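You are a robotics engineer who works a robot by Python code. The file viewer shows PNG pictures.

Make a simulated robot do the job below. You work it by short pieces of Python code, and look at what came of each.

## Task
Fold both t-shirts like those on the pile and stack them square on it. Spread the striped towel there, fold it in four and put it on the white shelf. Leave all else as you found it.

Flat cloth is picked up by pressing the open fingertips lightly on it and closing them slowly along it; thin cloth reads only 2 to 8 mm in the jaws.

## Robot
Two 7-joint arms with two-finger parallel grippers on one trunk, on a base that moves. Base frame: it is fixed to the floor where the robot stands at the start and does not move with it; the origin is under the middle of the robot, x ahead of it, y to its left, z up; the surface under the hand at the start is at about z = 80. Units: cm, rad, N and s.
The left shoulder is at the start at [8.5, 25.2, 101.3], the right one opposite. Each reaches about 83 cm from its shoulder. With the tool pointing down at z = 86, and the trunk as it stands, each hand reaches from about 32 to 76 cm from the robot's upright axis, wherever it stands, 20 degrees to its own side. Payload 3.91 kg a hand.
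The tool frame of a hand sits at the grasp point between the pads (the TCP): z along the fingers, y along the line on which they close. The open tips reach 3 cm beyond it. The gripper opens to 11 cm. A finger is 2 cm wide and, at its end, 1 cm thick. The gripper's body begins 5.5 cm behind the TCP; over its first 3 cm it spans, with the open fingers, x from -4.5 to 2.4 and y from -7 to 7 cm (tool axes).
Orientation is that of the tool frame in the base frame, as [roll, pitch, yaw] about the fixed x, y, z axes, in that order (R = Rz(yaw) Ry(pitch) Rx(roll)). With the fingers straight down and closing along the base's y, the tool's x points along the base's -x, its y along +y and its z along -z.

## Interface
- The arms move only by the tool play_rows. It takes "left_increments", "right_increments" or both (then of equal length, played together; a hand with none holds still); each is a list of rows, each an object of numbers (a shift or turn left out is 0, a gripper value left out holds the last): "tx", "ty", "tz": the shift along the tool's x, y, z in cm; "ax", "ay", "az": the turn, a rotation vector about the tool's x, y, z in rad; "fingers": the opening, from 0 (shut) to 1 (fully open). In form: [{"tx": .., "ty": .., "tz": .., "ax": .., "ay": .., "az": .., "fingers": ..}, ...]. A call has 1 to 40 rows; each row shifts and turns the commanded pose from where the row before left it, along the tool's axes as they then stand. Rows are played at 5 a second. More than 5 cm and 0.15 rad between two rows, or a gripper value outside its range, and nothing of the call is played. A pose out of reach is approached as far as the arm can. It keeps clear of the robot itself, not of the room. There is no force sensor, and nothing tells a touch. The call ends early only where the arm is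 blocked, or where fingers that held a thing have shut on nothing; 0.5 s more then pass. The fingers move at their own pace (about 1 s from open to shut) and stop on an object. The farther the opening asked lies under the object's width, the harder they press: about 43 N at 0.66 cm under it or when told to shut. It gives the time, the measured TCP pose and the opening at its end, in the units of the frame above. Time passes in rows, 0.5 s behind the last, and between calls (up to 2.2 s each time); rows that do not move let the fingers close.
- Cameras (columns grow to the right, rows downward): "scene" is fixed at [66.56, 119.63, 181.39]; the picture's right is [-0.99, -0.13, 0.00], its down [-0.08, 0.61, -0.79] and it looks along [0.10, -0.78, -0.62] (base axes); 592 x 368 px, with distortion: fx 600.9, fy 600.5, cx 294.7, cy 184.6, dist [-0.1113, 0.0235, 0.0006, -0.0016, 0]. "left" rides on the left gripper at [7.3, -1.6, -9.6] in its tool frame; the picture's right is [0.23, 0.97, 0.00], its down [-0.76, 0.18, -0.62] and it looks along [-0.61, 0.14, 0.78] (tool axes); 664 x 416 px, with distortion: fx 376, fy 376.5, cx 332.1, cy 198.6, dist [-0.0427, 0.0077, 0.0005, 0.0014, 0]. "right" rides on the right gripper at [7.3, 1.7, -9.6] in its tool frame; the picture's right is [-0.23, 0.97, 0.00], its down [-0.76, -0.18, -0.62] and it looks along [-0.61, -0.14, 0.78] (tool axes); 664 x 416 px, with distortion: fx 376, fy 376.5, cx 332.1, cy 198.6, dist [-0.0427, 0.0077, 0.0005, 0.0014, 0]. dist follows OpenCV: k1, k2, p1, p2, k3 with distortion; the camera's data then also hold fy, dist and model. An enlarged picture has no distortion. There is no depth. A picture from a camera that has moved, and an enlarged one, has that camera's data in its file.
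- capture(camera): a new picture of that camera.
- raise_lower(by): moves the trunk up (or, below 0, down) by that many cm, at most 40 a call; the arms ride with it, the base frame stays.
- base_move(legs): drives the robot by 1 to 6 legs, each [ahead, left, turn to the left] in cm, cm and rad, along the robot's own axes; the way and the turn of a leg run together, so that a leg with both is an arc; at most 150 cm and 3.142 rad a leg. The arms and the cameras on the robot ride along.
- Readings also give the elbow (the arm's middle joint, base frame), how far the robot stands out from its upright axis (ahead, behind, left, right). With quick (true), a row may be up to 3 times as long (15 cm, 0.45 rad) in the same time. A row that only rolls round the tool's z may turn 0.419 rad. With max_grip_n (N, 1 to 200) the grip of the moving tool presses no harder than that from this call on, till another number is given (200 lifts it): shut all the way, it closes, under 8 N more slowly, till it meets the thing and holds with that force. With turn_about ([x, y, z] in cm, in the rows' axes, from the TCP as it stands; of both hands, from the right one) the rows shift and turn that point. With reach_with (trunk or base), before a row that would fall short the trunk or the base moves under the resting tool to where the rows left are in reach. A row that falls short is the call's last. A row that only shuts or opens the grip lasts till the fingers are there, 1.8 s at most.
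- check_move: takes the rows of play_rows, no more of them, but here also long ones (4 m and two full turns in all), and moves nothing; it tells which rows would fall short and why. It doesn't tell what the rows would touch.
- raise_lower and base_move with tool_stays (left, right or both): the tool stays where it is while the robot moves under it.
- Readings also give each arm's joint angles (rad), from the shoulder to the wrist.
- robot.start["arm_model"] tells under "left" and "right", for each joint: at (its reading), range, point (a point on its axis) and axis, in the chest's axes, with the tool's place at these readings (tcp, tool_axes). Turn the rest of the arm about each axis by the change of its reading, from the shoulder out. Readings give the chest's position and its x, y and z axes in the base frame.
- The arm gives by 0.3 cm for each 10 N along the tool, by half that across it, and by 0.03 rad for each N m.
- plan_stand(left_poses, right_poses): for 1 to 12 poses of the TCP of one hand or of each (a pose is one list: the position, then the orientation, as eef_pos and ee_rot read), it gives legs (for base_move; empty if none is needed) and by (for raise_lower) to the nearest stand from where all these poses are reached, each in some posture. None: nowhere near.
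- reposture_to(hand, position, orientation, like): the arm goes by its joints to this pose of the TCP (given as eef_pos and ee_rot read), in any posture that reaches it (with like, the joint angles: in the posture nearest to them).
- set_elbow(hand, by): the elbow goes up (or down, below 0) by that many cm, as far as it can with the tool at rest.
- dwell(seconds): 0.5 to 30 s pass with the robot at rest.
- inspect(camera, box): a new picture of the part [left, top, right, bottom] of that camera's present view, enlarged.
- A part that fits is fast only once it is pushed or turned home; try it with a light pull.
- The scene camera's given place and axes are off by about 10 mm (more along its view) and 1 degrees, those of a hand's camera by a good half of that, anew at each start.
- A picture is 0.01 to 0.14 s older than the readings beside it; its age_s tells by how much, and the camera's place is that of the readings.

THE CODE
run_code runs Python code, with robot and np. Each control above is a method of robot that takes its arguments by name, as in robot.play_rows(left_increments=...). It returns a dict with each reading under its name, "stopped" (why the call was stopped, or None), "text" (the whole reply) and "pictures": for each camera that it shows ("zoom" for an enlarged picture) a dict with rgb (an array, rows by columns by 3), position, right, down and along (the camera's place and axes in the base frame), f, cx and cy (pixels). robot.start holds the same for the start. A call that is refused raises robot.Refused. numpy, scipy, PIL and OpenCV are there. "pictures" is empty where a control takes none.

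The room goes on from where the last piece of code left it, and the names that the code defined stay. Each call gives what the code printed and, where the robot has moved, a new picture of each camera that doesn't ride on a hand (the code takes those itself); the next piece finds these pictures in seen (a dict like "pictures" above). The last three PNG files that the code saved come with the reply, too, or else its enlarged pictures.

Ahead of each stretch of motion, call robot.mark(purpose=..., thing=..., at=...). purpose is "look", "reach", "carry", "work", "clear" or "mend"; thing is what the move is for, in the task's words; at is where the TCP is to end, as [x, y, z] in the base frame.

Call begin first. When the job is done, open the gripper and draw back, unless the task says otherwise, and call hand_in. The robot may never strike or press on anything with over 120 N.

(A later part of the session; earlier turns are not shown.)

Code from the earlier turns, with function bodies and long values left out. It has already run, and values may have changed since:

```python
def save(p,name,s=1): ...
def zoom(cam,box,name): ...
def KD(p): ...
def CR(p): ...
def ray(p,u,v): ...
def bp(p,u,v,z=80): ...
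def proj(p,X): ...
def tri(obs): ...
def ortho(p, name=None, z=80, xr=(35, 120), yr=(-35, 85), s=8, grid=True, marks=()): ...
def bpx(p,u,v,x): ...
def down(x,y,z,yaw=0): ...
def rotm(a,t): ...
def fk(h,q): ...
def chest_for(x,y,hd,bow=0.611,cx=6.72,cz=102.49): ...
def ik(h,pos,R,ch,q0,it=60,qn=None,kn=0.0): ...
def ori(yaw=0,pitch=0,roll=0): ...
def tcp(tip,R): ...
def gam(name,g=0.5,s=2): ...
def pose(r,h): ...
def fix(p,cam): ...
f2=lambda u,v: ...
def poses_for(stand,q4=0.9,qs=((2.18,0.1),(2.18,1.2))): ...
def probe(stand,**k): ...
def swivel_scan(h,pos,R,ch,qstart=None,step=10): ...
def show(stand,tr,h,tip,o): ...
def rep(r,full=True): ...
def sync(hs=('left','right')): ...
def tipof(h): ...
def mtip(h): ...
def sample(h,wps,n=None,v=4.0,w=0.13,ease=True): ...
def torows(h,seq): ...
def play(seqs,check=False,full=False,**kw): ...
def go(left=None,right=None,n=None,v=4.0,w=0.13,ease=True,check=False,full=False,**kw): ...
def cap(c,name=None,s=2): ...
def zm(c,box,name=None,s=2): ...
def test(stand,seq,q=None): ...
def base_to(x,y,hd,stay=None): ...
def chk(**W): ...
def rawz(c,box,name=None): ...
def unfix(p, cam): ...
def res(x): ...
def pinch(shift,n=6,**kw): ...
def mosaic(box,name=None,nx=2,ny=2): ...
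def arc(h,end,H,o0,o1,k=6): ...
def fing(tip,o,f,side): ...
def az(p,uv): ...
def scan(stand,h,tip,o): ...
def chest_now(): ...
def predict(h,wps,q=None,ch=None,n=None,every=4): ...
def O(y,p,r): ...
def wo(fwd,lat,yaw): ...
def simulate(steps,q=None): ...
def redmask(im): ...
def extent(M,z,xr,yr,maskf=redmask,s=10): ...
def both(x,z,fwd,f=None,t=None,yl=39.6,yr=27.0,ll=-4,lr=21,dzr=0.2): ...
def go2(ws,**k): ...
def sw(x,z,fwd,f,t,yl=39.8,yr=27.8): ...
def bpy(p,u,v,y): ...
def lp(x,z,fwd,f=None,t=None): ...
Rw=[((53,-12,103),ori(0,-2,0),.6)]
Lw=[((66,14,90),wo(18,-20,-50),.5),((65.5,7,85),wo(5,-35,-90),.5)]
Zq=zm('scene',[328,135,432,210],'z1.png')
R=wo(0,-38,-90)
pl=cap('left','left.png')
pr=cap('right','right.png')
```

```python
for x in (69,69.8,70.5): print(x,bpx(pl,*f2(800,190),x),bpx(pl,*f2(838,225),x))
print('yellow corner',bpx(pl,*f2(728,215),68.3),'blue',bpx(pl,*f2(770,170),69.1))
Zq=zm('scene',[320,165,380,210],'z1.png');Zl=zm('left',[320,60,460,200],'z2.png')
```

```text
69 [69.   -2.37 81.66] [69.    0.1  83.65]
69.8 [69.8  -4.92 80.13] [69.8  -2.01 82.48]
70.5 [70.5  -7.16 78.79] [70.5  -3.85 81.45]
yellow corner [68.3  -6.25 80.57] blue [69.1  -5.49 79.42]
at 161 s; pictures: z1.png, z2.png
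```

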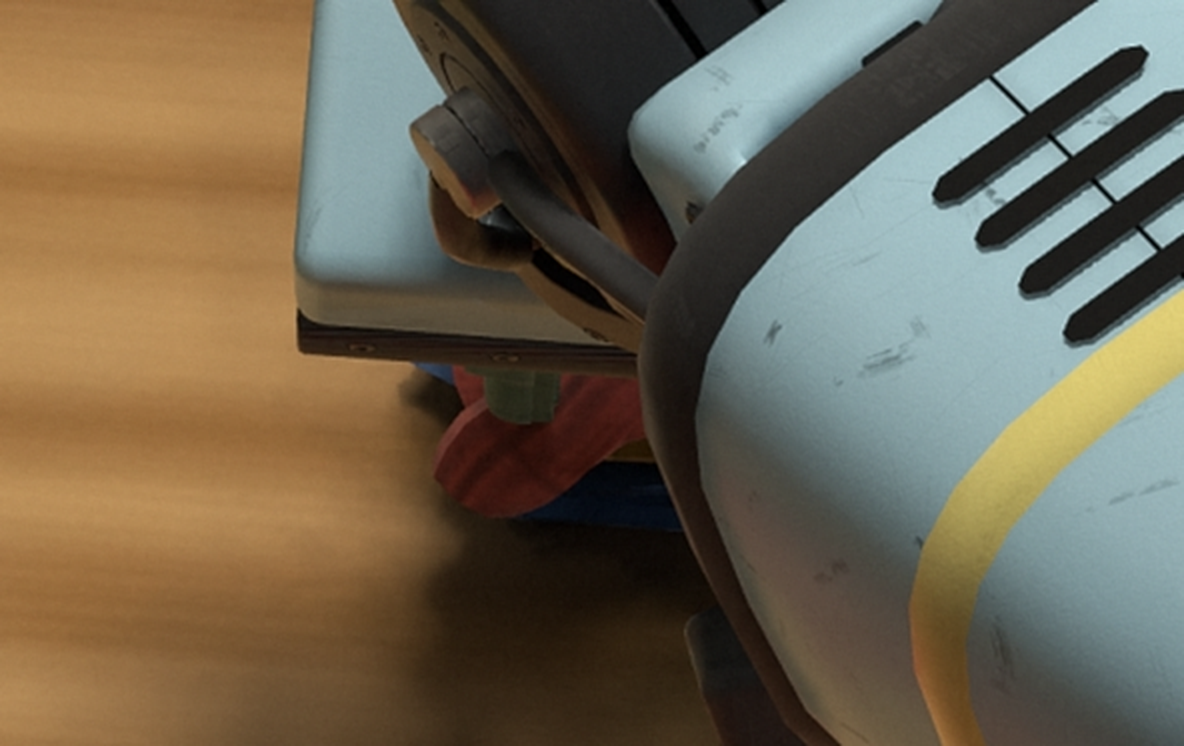

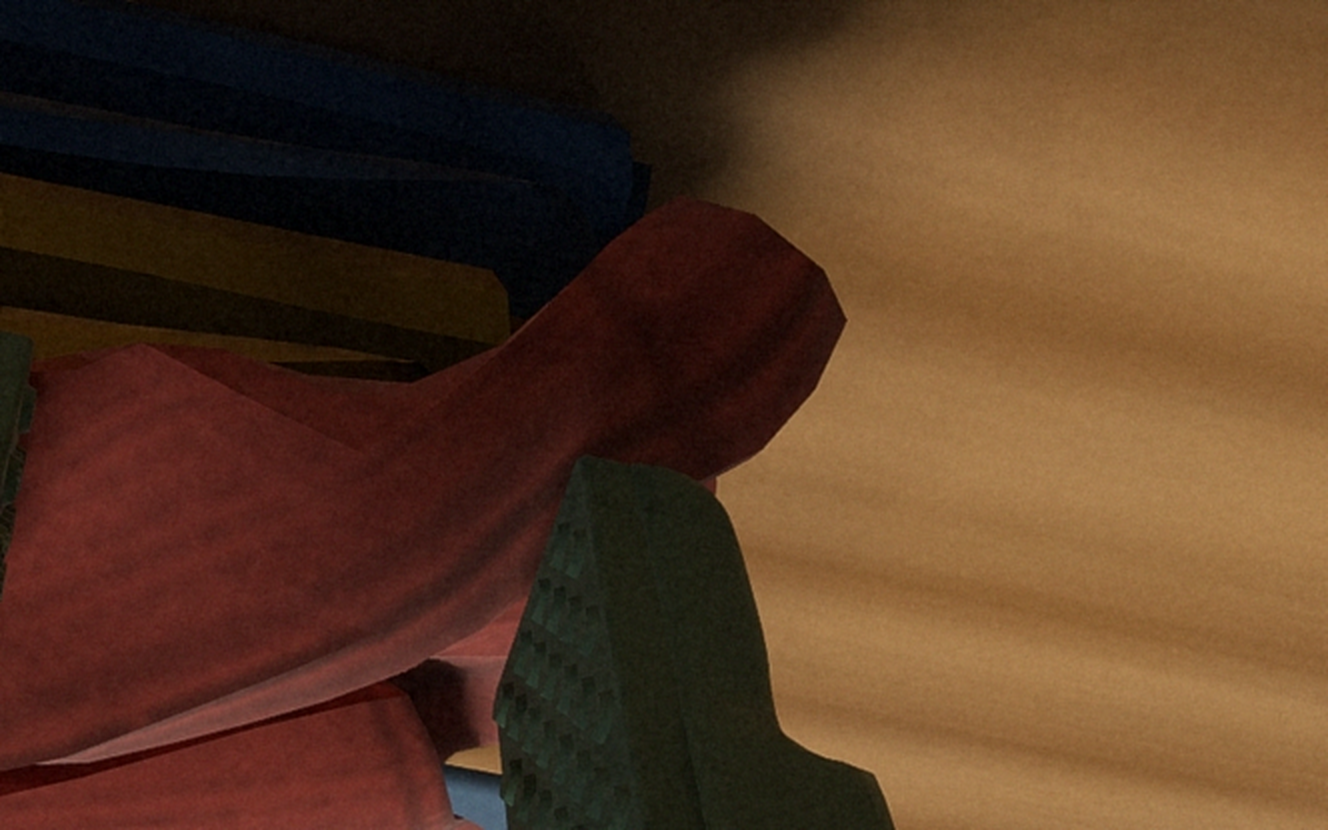

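```python
robot.mark(purpose='reach',thing='green t-shirt',at=[76,17,92])
Lw=[((66.5,4,87.5),wo(0,-36,-90),.5),((72,13,90),wo(15,-18,-62),.6),((78,14,91),ori(-42,16,0),.7)]
Rw=[((66,-11,99),ori(10,10,0),.7),((76,-10,94),ori(18,16,0),.7)]
predict('left',Lw);predict('right',Rw)
go(left=Lw,right=Rw,full=True)
pl=cap('left','left.png');pr=cap('right','right.png');Zg=zm('scene',[208,140,302,212],'z1.png')
```

```text
l 3 tip [68.  8. 88.] elb [ 46.  43. 107.] wr [ 65.  19. 107.] q [ 1.46  0.41 -1.27  1.48  1.38 -1.12 -0.47] 
l 7 tip [73. 13. 90.] elb [ 47.  43. 110.] wr [ 67.  19. 111.] q [ 1.57  0.4  -1.31  1.43  1.19 -1.26 -0.01] 
l 10 tip [78. 14. 91.] elb [ 49.  37. 112.] wr [ 73.  18. 112.] q [ 1.65  0.23 -1.3   1.06  1.23 -1.34  0.04] 
r 3 tip [ 65. -11.  99.] elb [ 45. -38. 122.] wr [ 62. -12. 121.] q [ 2.03  0.72 -1.67  1.82 -1.63  1.44 -2.19] 
r 7 tip [ 76. -10.  94.] elb [ 48. -33. 119.] wr [ 70. -12. 115.] q [ 1.9   0.56 -1.68  1.4  -1.72  1.21 -2.57] 
l tcp [77.39, 14.61, 93.89] open 7.74 elb [49.49, 37.5, 111.6] q [1.653, 0.234, -1.299, 1.059, 1.227, -1.342, 0.042]
r tcp [75.23, -10.16, 96.94] open 7.66 elb [48.0, -32.8, 118.92] q [1.909, 0.553, -1.688, 1.401, -1.717, 1.211, -2.56]
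t 164.4 base [13.09, 6.83, 0.015] chest [15.84, 7.03, 120.31] [0.9391, 0.0092, -0.3435] out [69.0, 28.0, 38.0, 47.0] [-45.3, 6.1]
at 164 s; pictures: scene, left.png, right.png, z1.png
```

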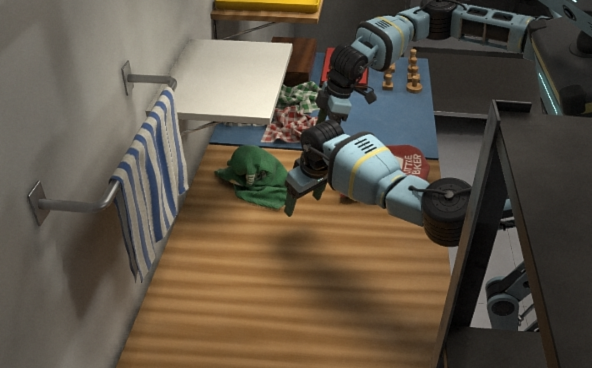

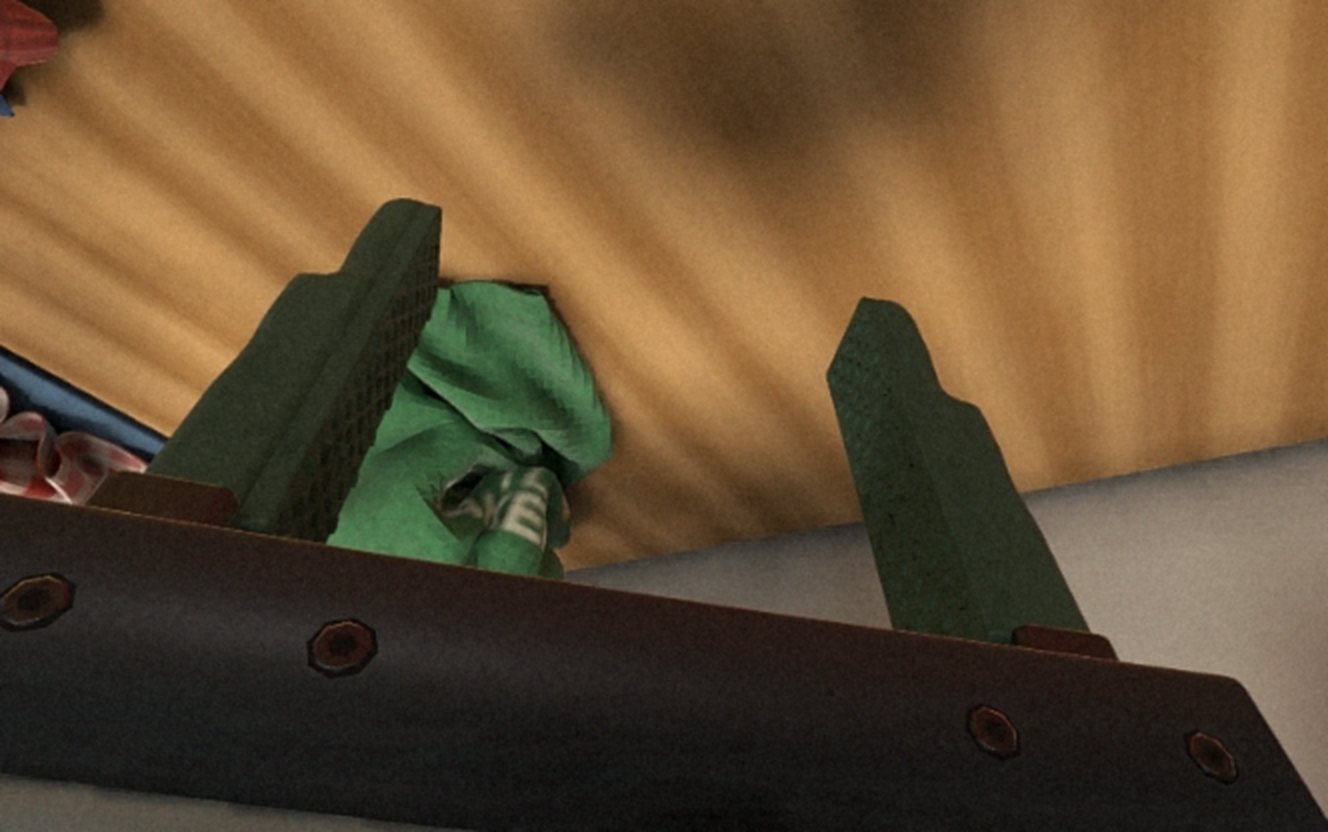

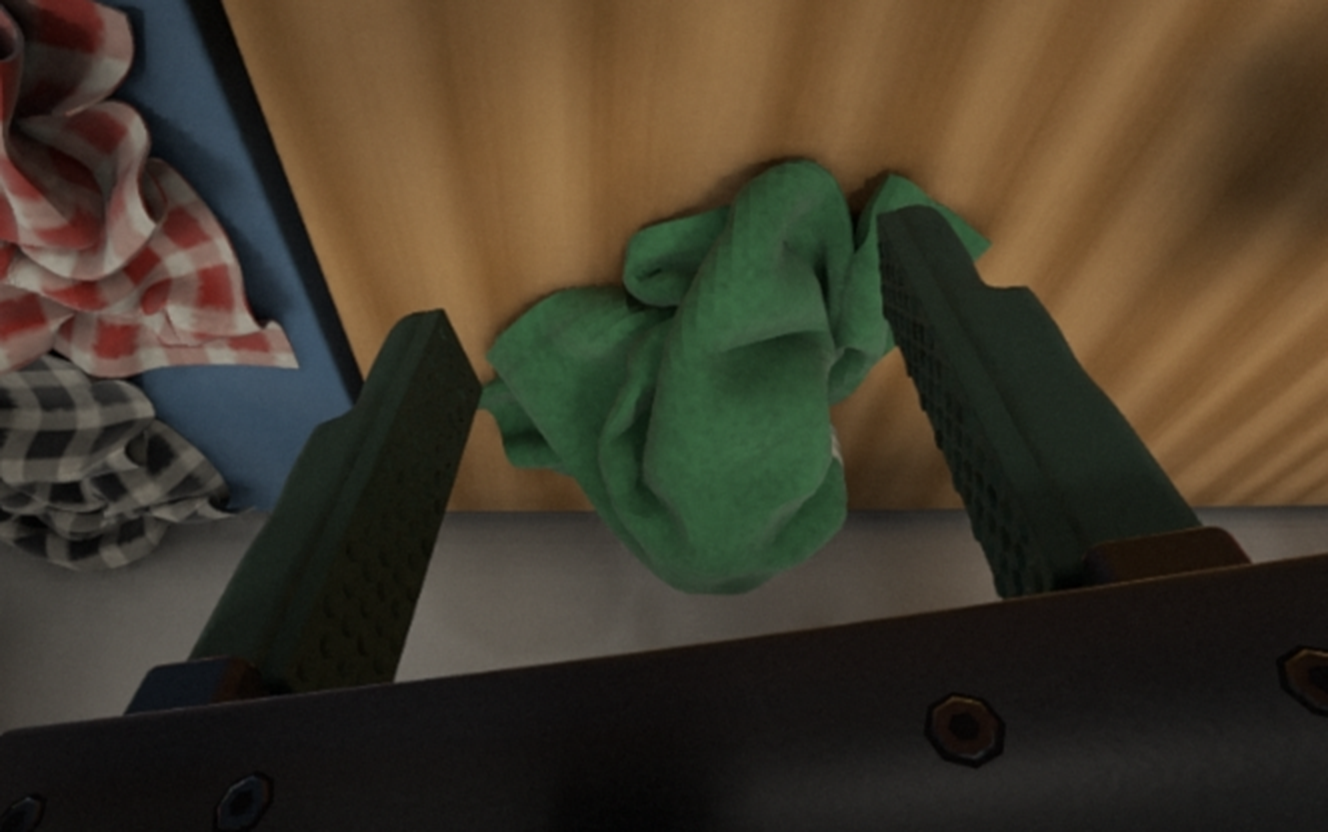

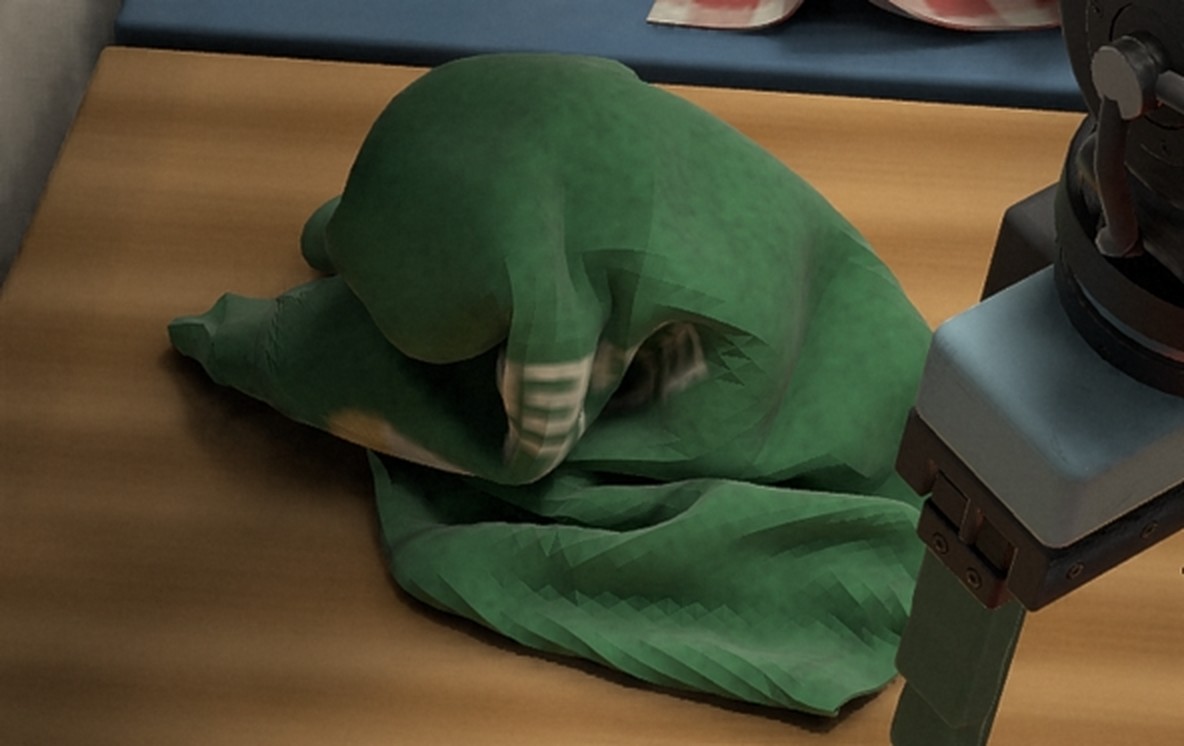

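```python
Za=zm('left',[190,130,330,230],'z1.png');gam('z1.png',0.7,1)
Zb=zm('right',[230,70,400,240],'z2.png');gam('z2.png',0.7,1)
Zc=zm('right',[340,65,520,215],'z3.png');gam('z3.png',0.7,1)
```

```text
at 164 s; pictures: z1.png, z2.png, z3.png
```

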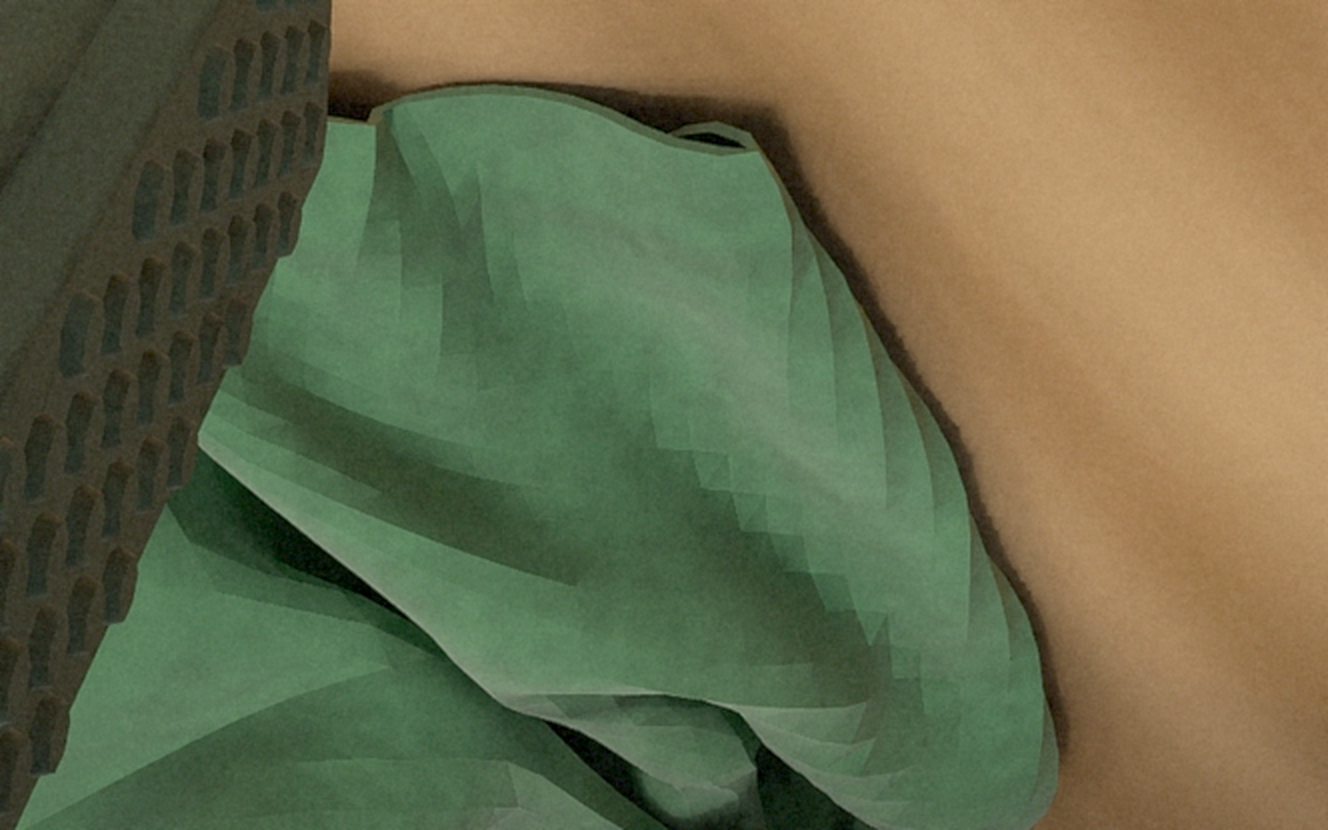

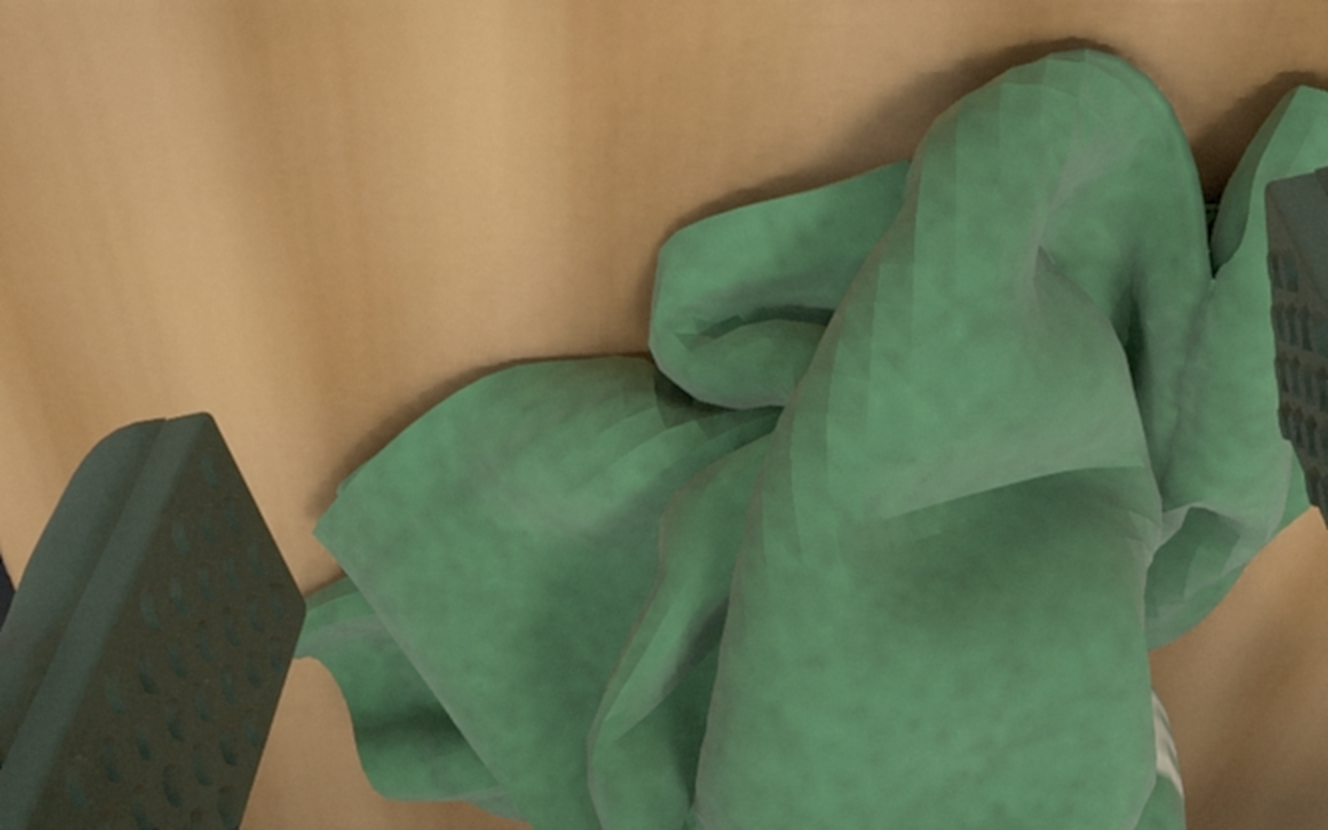

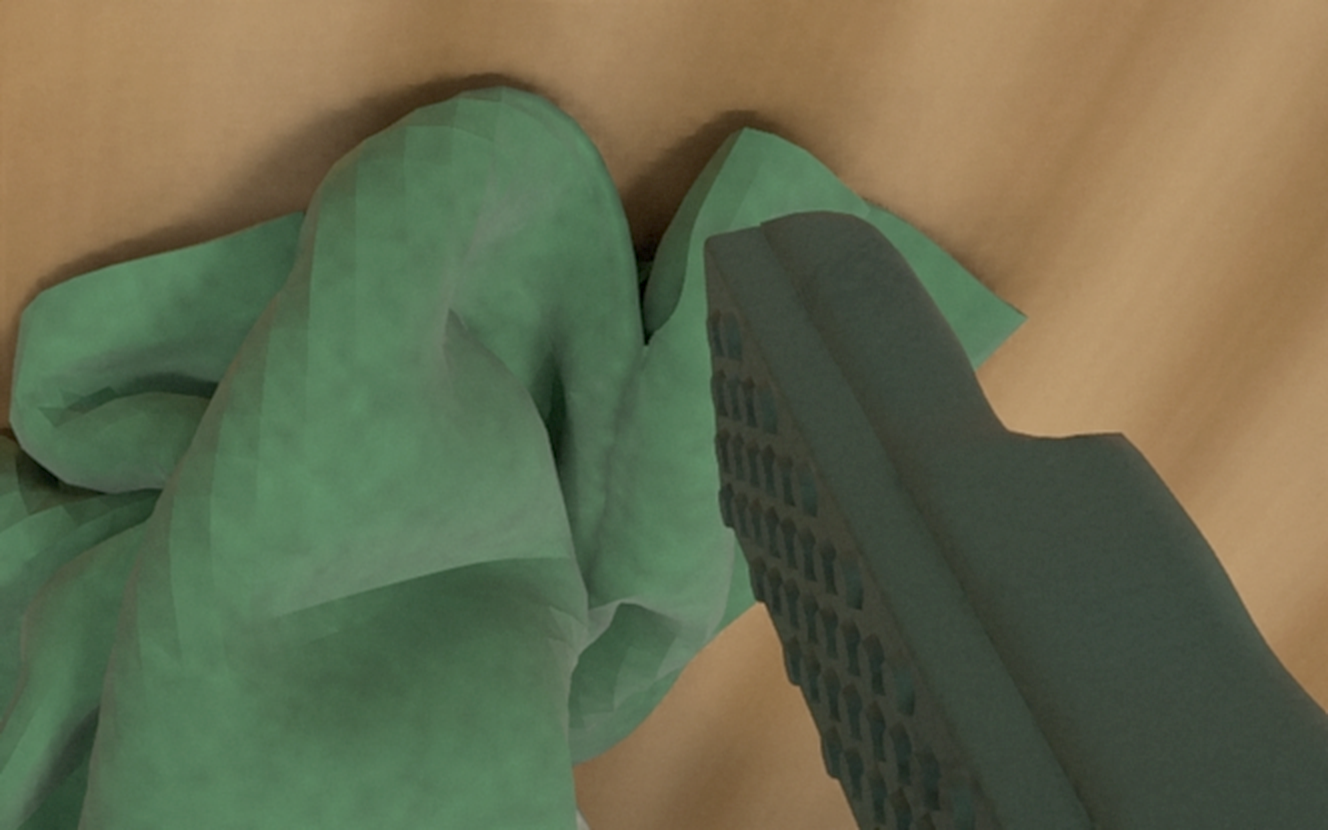

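```python
print('corner',tri([(Za,*f2(760,150)),(Zc,*f2(1027,317)),(Zg,*f2(835,714))]))
print('other',bp(Zc,*f2(745,127),81.5),'seam',[bp(Za,*f2(*uv),80.8) for uv in[(860,300),(965,490),(1055,740)]],[bp(Zg,*f2(*uv),80.8) for uv in[(650,680),(400,580),(370,455)]])
print('open edge',[bp(Za,*f2(*uv),81) for uv in[(520,88),(372,120)]])
print('collar',bp(Zg,*f2(170,330),81.5),'right corner',bp(Zb,*f2(316,528),81.5),bp(Zb,*f2(295,650),80.5))
```

```text
corner (array([85.11,  4.91, 81.35]), [0.43340142490649464, 0.2576170096767571, 0.4068379027850805])
other [82.19 -0.35 81.5 ] seam [array([87.66,  3.63, 80.8 ]), array([90.83,  2.83, 80.8 ]), array([95.63,  0.99, 80.8 ])] [array([89.98,  4.21, 80.8 ]), array([96.9 ,  1.19, 80.8 ]), array([98.69, -3.71, 80.8 ])]
open edge [array([83.6 ,  2.63, 81.  ]), array([83.33,  1.03, 81.  ])]
collar [104.79  -7.38  81.5 ] right corner [ 93.02 -15.81  81.5 ] [ 98.42 -16.87  80.5 ]
at 164 s; pictures: none, as the robot has not moved
```

```python
robot.mark(purpose='reach',thing='green t-shirt, nearest corner',at=[85.5,3.6,83.4])
base_to(23.5,8,0,'both')
Lw=[((85.5,4.5,84.5),ori(-15,28,0),.38),((87.2,3.2,82.6),None,None)]
Rw=[((70,-12,97),ori(25,25,0),None)]
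predict('left',Lw);predict('right',Rw)
go(left=Lw,right=Rw,full=True)
pl=cap('left','left.png')
```

```text
l tcp [77.27, 14.51, 93.9] open 7.74 elb [58.01, 44.6, 109.89] q [1.58, 0.442, -1.33, 1.627, 1.157, -1.419, 0.403]
r tcp [74.99, -10.31, 96.94] open 7.66 elb [53.92, -37.79, 119.4] q [1.923, 0.749, -1.71, 1.871, -1.82, 1.257, -2.292]
t 167.5 base [23.32, 8.26, -0.002] chest [26.03, 8.1, 120.34] [0.9397, -0.0077, -0.342] out [59.0, 28.0, 44.0, 52.0] [-45.4, 6.0]
l 3 tip [84.  6. 86.] elb [ 59.  35. 107.] wr [ 75.   9. 106.] q [ 1.51  0.16 -1.38  1.31  0.82 -1.26  0.82] 
l 5 tip [87.  3. 83.] elb [ 58.  30. 106.] wr [ 77.   6. 102.] q [ 1.48 -0.   -1.39  1.01  0.75 -1.13  0.83] 
r 2 tip [ 70. -12.  97.] elb [ 48. -44. 120.] wr [ 62. -16. 117.] q [ 1.95  0.99 -1.7   2.22 -1.95  1.18 -2.28] 
l tcp [85.82, 3.52, 85.23] open 4.14 elb [58.29, 30.01, 105.8] q [1.47, -0.003, -1.368, 1.009, 0.735, -1.141, 0.822]
r tcp [68.79, -12.56, 99.74] open 7.66 elb [48.11, -43.61, 119.68] q [1.937, 0.998, -1.684, 2.222, -1.953, 1.183, -2.281]
t 169.1 base [23.32, 8.26, -0.002] chest [26.03, 8.08, 120.34] [0.9397, -0.0076, -0.342] out [66.0, 28.0, 31.0, 58.0] [-45.4, 6.0]
at 169 s; pictures: scene, left.png
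```

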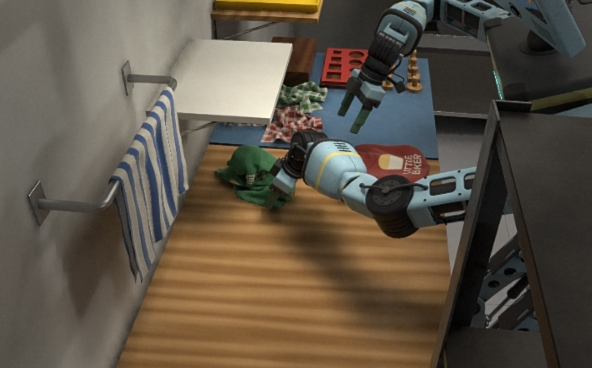

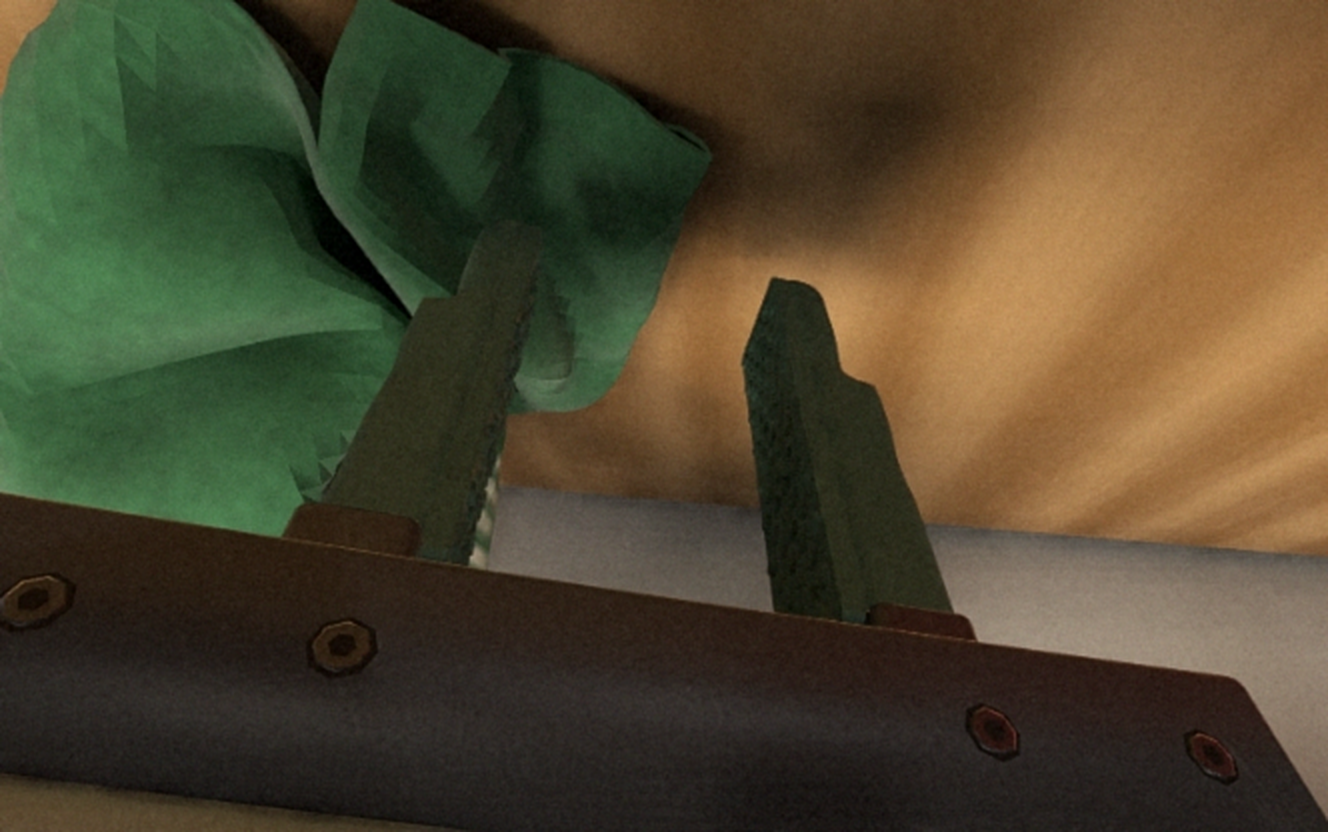

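```python
c=bp(pl,*f2(710,153),81);e=bp(pl,*f2(660,290),80.8);print(c,e)
go(left=[((87,2.5,80.55),None,None)],n=4);print(mtip('left'))
robot.mark(purpose='work',thing='green t-shirt, pinch a sleeve',at=[85.4,2,83.3])
r=pinch({'left':(-0.2,-0.9,0.1)})
assert r['left_opening']>0.15
Lw=[((80,12,88),ori(-15,30,0),None),((72,24,103),ori(-12,40,0),None),((68,29,122),ori(-10,55,0),None),((68,29,137),ori(-10,65,0),None)]
predict('left',Lw)
```

```text
[84.93  4.21 81.  ] [89.87  3.02 80.8 ]
l tcp [85.6, 2.89, 83.38] open 4.14 elb [57.82, 28.9, 104.99] 
r tcp [68.78, -12.51, 99.76] open 7.66 elb [48.11, -43.61, 119.68] 
  dev left [-0.04  0.03  0.18]
[86.97  2.52 80.74]
l tcp [85.39, 2.0, 83.38] open 0.22 elb [57.9, 28.22, 105.4] 
r tcp [68.79, -12.53, 99.74] open 7.66 elb [48.11, -43.61, 119.68] 
l 3 tip [82.  9. 86.] elb [ 58.  40. 106.] wr [ 71.  12. 105.] q [ 1.46  0.28 -1.39  1.52  0.7  -1.29  0.99] 
l 7 tip [76. 18. 94.] elb [ 55.  50. 109.] wr [ 64.  21. 112.] q [ 1.49  0.63 -1.31  2.04  0.72 -1.45  1.11] 
l 11 tip [ 71.  25. 106.] elb [ 50.  57. 114.] wr [ 56.  28. 122.] q [ 1.62  0.9  -1.14  2.4   0.88 -1.57  1.17] 
l 14 tip [ 68.  29. 117.] elb [ 48.  60. 119.] wr [ 52.  32. 131.] q [ 1.79  1.01 -0.95  2.49  1.09 -1.64  1.17] ERR 0.3
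l 15 tip [ 68.  29. 120.] elb [ 48.  60. 120.] wr [ 51.  32. 133.] q [ 1.86  1.01 -0.9   2.49  1.14 -1.67  1.16] 
l 19 tip [ 68.  29. 132.] elb [ 50.  58. 126.] wr [ 49.  32. 143.] q [ 2.09  0.91 -0.8   2.32  1.24 -1.76  1.08] 
l 21 tip [ 68.  29. 137.] elb [ 50.  57. 128.] wr [ 48.  32. 146.] q [ 2.18  0.86 -0.78  2.24  1.25 -1.79  1.03]
at 172 s; pictures: scene
```

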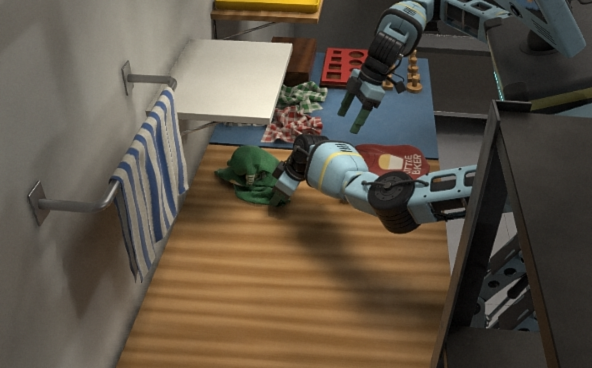

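```python
robot.mark(purpose='work',thing='green t-shirt, lift it to hang',at=[72,25,138])
Lw=[((85.5,6,86),ori(-15,28,0),None),((85,21,99),ori(-12,35,0),None)]
predict('left',Lw);go(left=Lw,v=3.5)
base_to(13,6,0)
Lw=[((75,23,118),ori(-10,50,0),None),((75,25,138),ori(-10,62,0),None)]
predict('left',Lw);go(left=Lw,full=True)
M=mosaic([240,30,420,300],'z1.png',2,3)
```

```text
l 3 tip [85.  9. 89.] elb [ 59.  38. 108.] wr [ 75.  12. 108.] q [ 1.53  0.25 -1.34  1.41  0.77 -1.3   0.91] 
l 7 tip [85. 19. 98.] elb [ 57.  48. 111.] wr [ 73.  22. 116.] q [ 1.59  0.54 -1.25  1.72  0.85 -1.38  0.9 ] 
l 8 tip [85. 21. 99.] elb [ 56.  49. 112.] wr [ 73.  24. 117.] q [ 1.6   0.59 -1.23  1.75  0.87 -1.38  0.89] 
l tcp [83.29, 21.4, 101.49] open 0.22 elb [56.29, 49.29, 111.6] 
r tcp [68.81, -12.56, 99.71] open 7.66 elb [48.11, -43.61, 119.68] 
l tcp [72.77, 19.35, 101.4] open 0.22 elb [45.7, 47.1, 111.61] q [1.606, 0.592, -1.229, 1.751, 0.869, -1.381, 0.887]
r tcp [58.32, -14.6, 99.71] open 7.66 elb [37.61, -45.71, 119.7] q [1.937, 0.997, -1.684, 2.22, -1.951, 1.185, -2.281]
t 177.1 base [12.77, 5.63, -0.009] chest [15.53, 5.95, 120.32] [0.9393, -0.0062, -0.343] out [63.0, 28.0, 49.0, 58.0] [-45.4, 6.1]
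l 3 tip [ 75.  22. 110.] elb [ 45.  49. 115.] wr [ 60.  24. 126.] q [ 1.73  0.67 -1.14  1.85  0.91 -1.44  0.88] 
l 7 tip [ 75.  24. 124.] elb [ 45.  50. 121.] wr [ 58.  27. 137.] q [ 1.91  0.69 -1.02  1.83  0.97 -1.5   0.83] 
l 11 tip [ 75.  25. 136.] elb [ 45.  49. 126.] wr [ 56.  28. 147.] q [ 2.1   0.64 -0.95  1.68  1.01 -1.54  0.72] 
l 12 tip [ 75.  25. 138.] elb [ 45.  48. 127.] wr [ 56.  28. 148.] q [ 2.14  0.62 -0.94  1.65  1.01 -1.54  0.7 ] 
l tcp [72.3, 25.42, 139.52] open 0.22 elb [45.0, 48.3, 127.5] q [2.133, 0.621, -0.942, 1.649, 1.011, -1.538, 0.7]
r tcp [58.26, -14.64, 99.73] open 7.66 elb [37.61, -45.71, 119.7] q [1.936, 0.995, -1.684, 2.22, -1.951, 1.185, -2.281]
t 180.7 base [12.75, 5.63, -0.009] chest [15.43, 5.91, 120.38] [0.9398, -0.0061, -0.3416] out [63.0, 28.0, 51.0, 58.0] [-45.4, 6.1]
  dev left [-0.09 -0.04  0.11]
at 183 s; pictures: scene, z1.png
```

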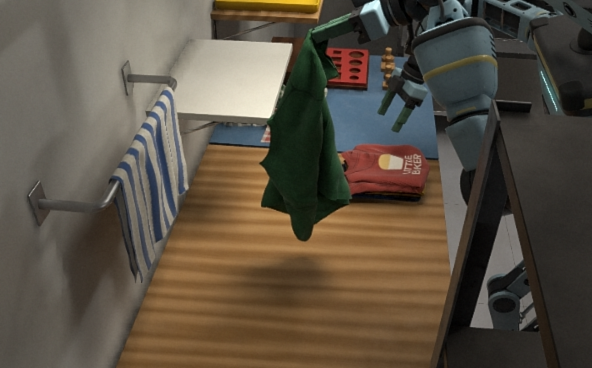

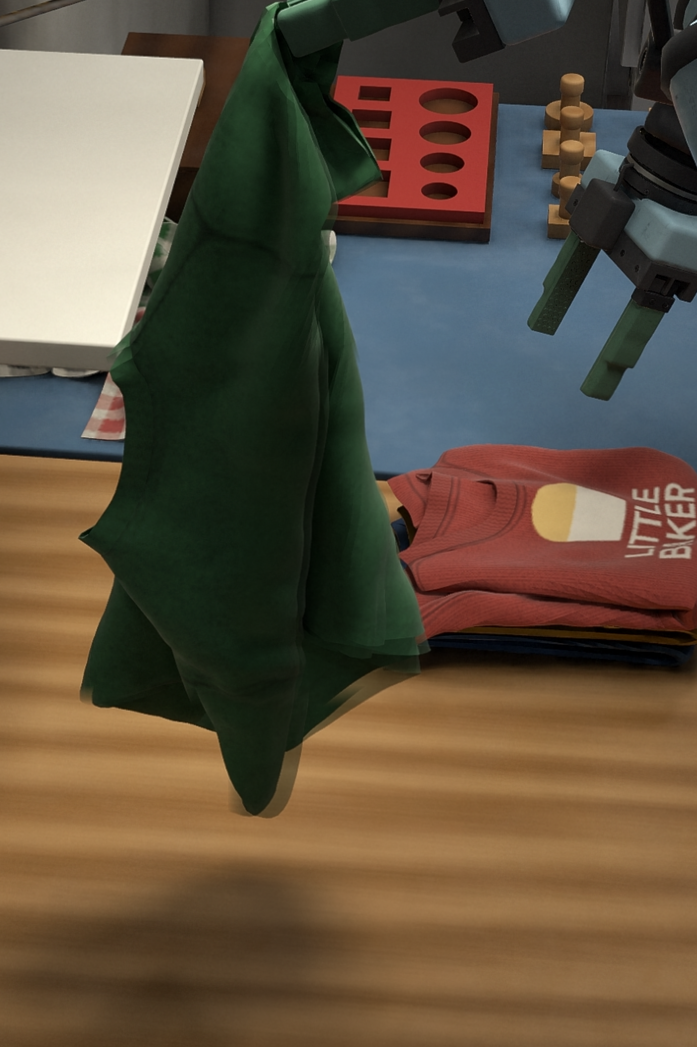

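```python
Lw=[((72,28,138),ori(-50,62,0),None),((71,29,138),ori(-92,62,0),None)]
Rw=[((66,-5,100),wo(15,40,-40),.7),((70,6,100),wo(0,78,-90),.7)]
predict('left',Lw);predict('right',Rw)
go(left=Lw,right=Rw,check=True)
```

```text
l 3 tip [ 73.  27. 138.] elb [ 43.  52. 125.] wr [ 56.  37. 148.] q [ 2.04  0.74 -0.8   1.61  1.34 -1.4   0.31] 
l 7 tip [ 72.  28. 138.] elb [ 44.  51. 124.] wr [ 61.  45. 148.] q [ 2.    0.72 -0.66  1.32  1.76 -1.49 -0.29] 
l 11 tip [ 71.  29. 138.] elb [ 46.  47. 128.] wr [ 69.  48. 148.] q [ 2.11  0.55 -0.64  0.81  1.96 -1.82 -0.78] 
l 13 tip [ 71.  29. 138.] elb [ 46.  43. 131.] wr [ 72.  48. 148.] q [ 2.23  0.43 -0.71  0.46  1.97 -1.99 -1.03] 
r 3 tip [ 61. -12.  98.] elb [ 39. -45. 120.] wr [ 54. -18. 118.] q [ 1.92  0.96 -1.62  2.1  -1.78  1.14 -2.13] 
r 7 tip [ 63. -10.  99.] elb [ 40. -44. 119.] wr [ 58. -19. 118.] q [ 1.88  0.91 -1.56  1.96 -1.61  1.06 -1.9 ] 
r 11 tip [ 65.  -6. 100.] elb [ 41. -43. 117.] wr [ 60. -19. 117.] q [ 1.81  0.87 -1.5   1.87 -1.5   0.92 -1.57] 
r 15 tip [ 67.  -2. 100.] elb [ 42. -41. 115.] wr [ 64. -19. 114.] q [ 1.7   0.78 -1.42  1.68 -1.22  0.86 -1.48] 
r 19 tip [ 69.   2. 100.] elb [ 44. -37. 111.] wr [ 68. -18. 110.] q [ 1.57  0.64 -1.32  1.45 -0.9   0.89 -1.48] 
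r 23 tip [ 70.   5. 100.] elb [ 45. -34. 107.] wr [ 70. -16. 105.] q [ 1.46  0.53 -1.24  1.3  -0.71  0.89 -1.44] 
r 24 tip [ 70.   6. 100.] elb [ 45. -33. 107.] wr [ 70. -16. 105.] q [ 1.44  0.5  -1.22  1.27 -0.67  0.89 -1.43] 
check: every row is in reach
at 183 s; pictures: scene
```

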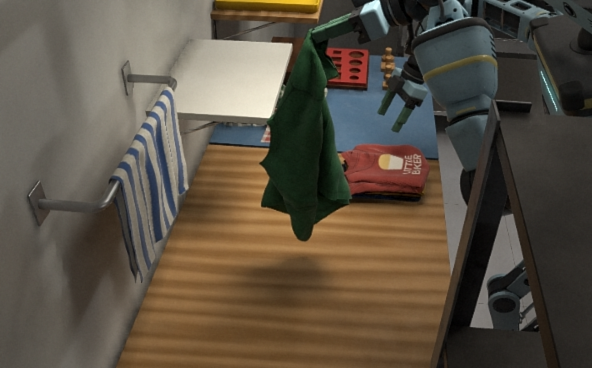

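```python
robot.mark(purpose='reach',thing='green t-shirt, lower shoulder',at=[69,3,100.6])
Lw=[((71,28,138),ori(-50,62,0),None),((69,29,138),ori(-86,60,0),None)]
Rw=[((66,-5,100),wo(15,40,-40),.7),((69,6,100),wo(0,78,-90),.7)]
go(left=Lw,right=Rw,full=True,n=22)
robot.dwell(seconds=1.0)
M=mosaic([270,30,420,280],'z1.png',2,3);pr=cap('right','right.png')
```

```text
l tcp [68.75, 31.5, 139.5] open 0.22 elb [45.9, 47.11, 127.1] q [2.096, 0.56, -0.616, 0.883, 1.972, -1.874, -0.749]
r tcp [68.91, 3.07, 100.64] open 7.66 elb [44.1, -33.79, 106.11] q [1.422, 0.529, -1.201, 1.337, -0.712, 0.866, -1.393]
t 187.8 base [12.75, 5.63, -0.009] chest [15.47, 5.94, 120.29] [0.939, -0.0062, -0.3438] out [62.0, 28.0, 51.0, 47.0] [-45.4, 6.1]
at 189 s; pictures: scene, z1.png, right.png
```

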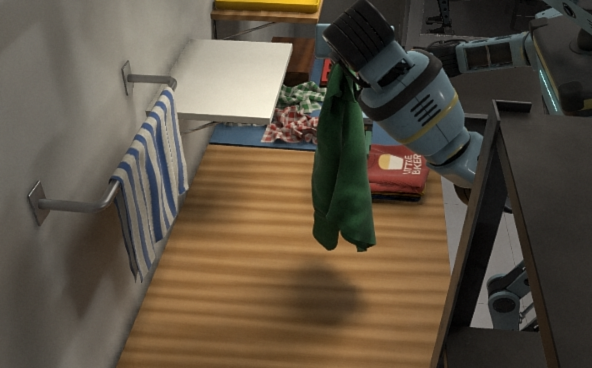

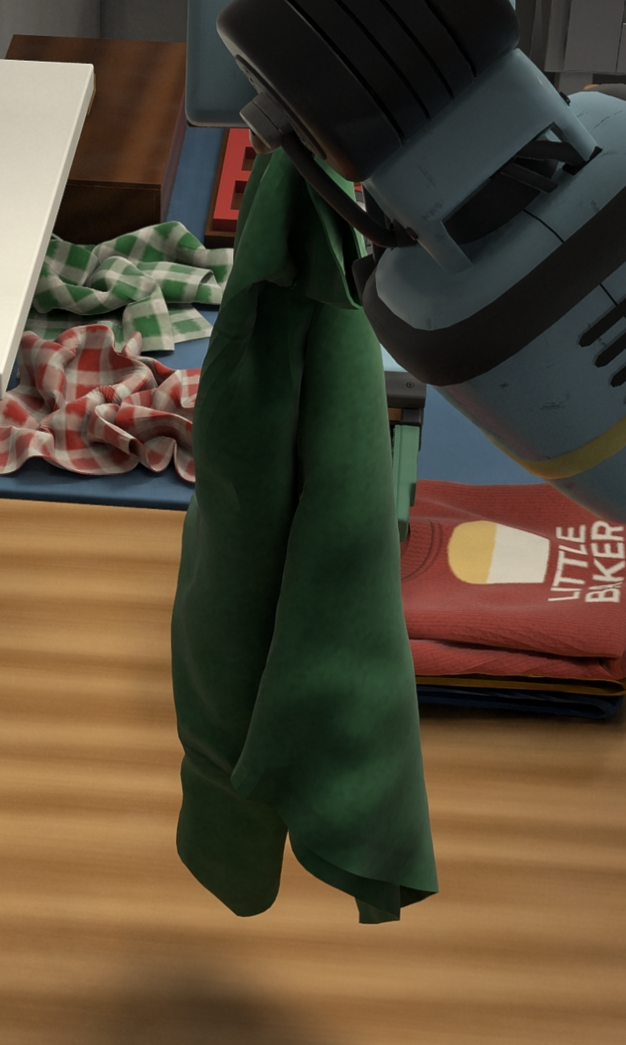

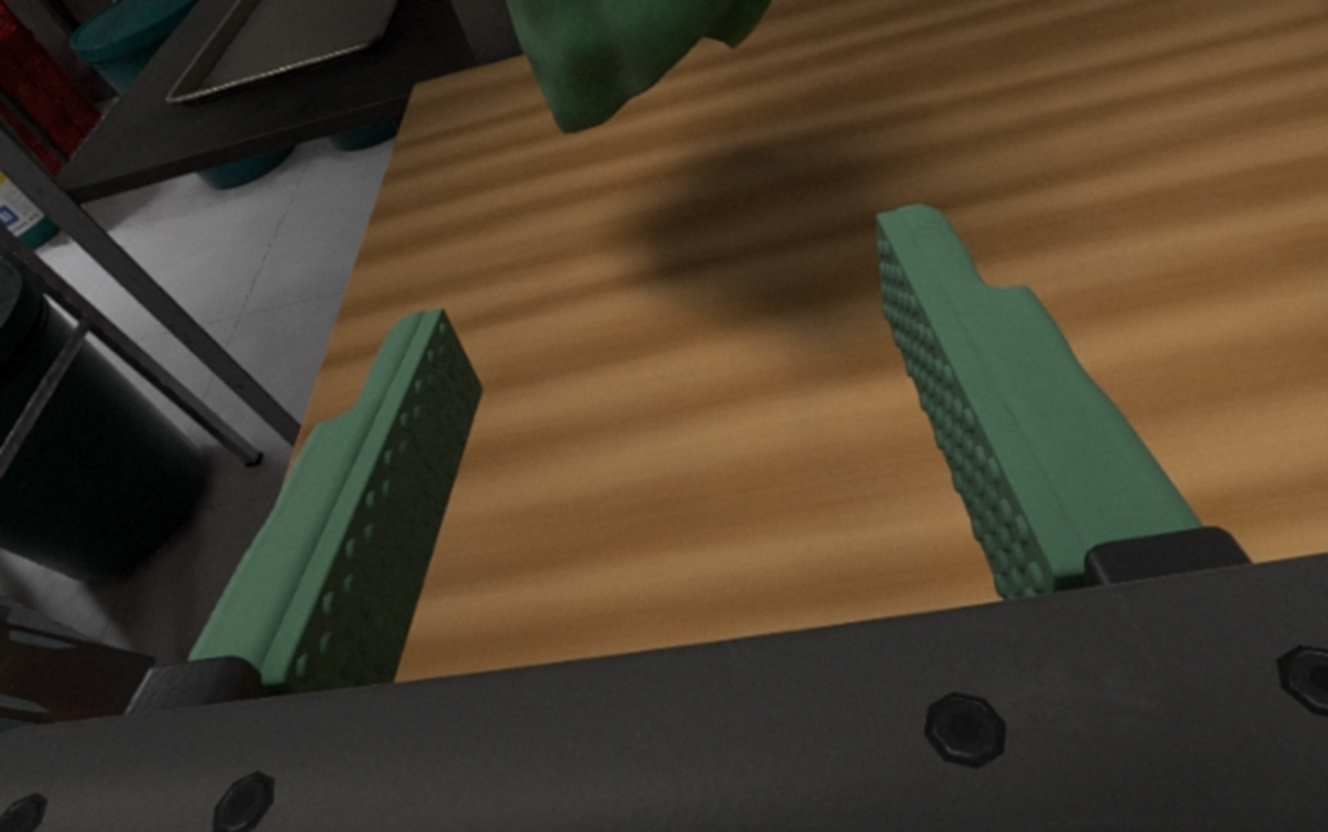

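```python
robot.mark(purpose='look',thing='green t-shirt, lower shoulder',at=[69,4,106])
Rw=[((69,7,106.5),wo(0,105,-90),.8)]
go(right=Rw,full=True)
pr=cap('right','right.png');gam('right.png',0.75,1);M=mosaic([290,130,400,270],'z1.png',1,2)
```

```text
l tcp [68.76, 31.49, 139.55] open 0.22 elb [45.81, 47.1, 127.1] q [2.094, 0.56, -0.618, 0.881, 1.97, -1.873, -0.749]
r tcp [68.96, 4.06, 105.79] open 8.65 elb [42.51, -30.2, 100.8] q [1.225, 0.4, -0.929, 1.257, -0.426, 0.962, -1.676]
t 190.5 base [12.75, 5.63, -0.009] chest [15.48, 5.92, 120.34] [0.9396, -0.0061, -0.3422] out [62.0, 28.0, 51.0, 44.0] [-45.4, 6.1]
at 190 s; pictures: scene, right.png, z1.png
```

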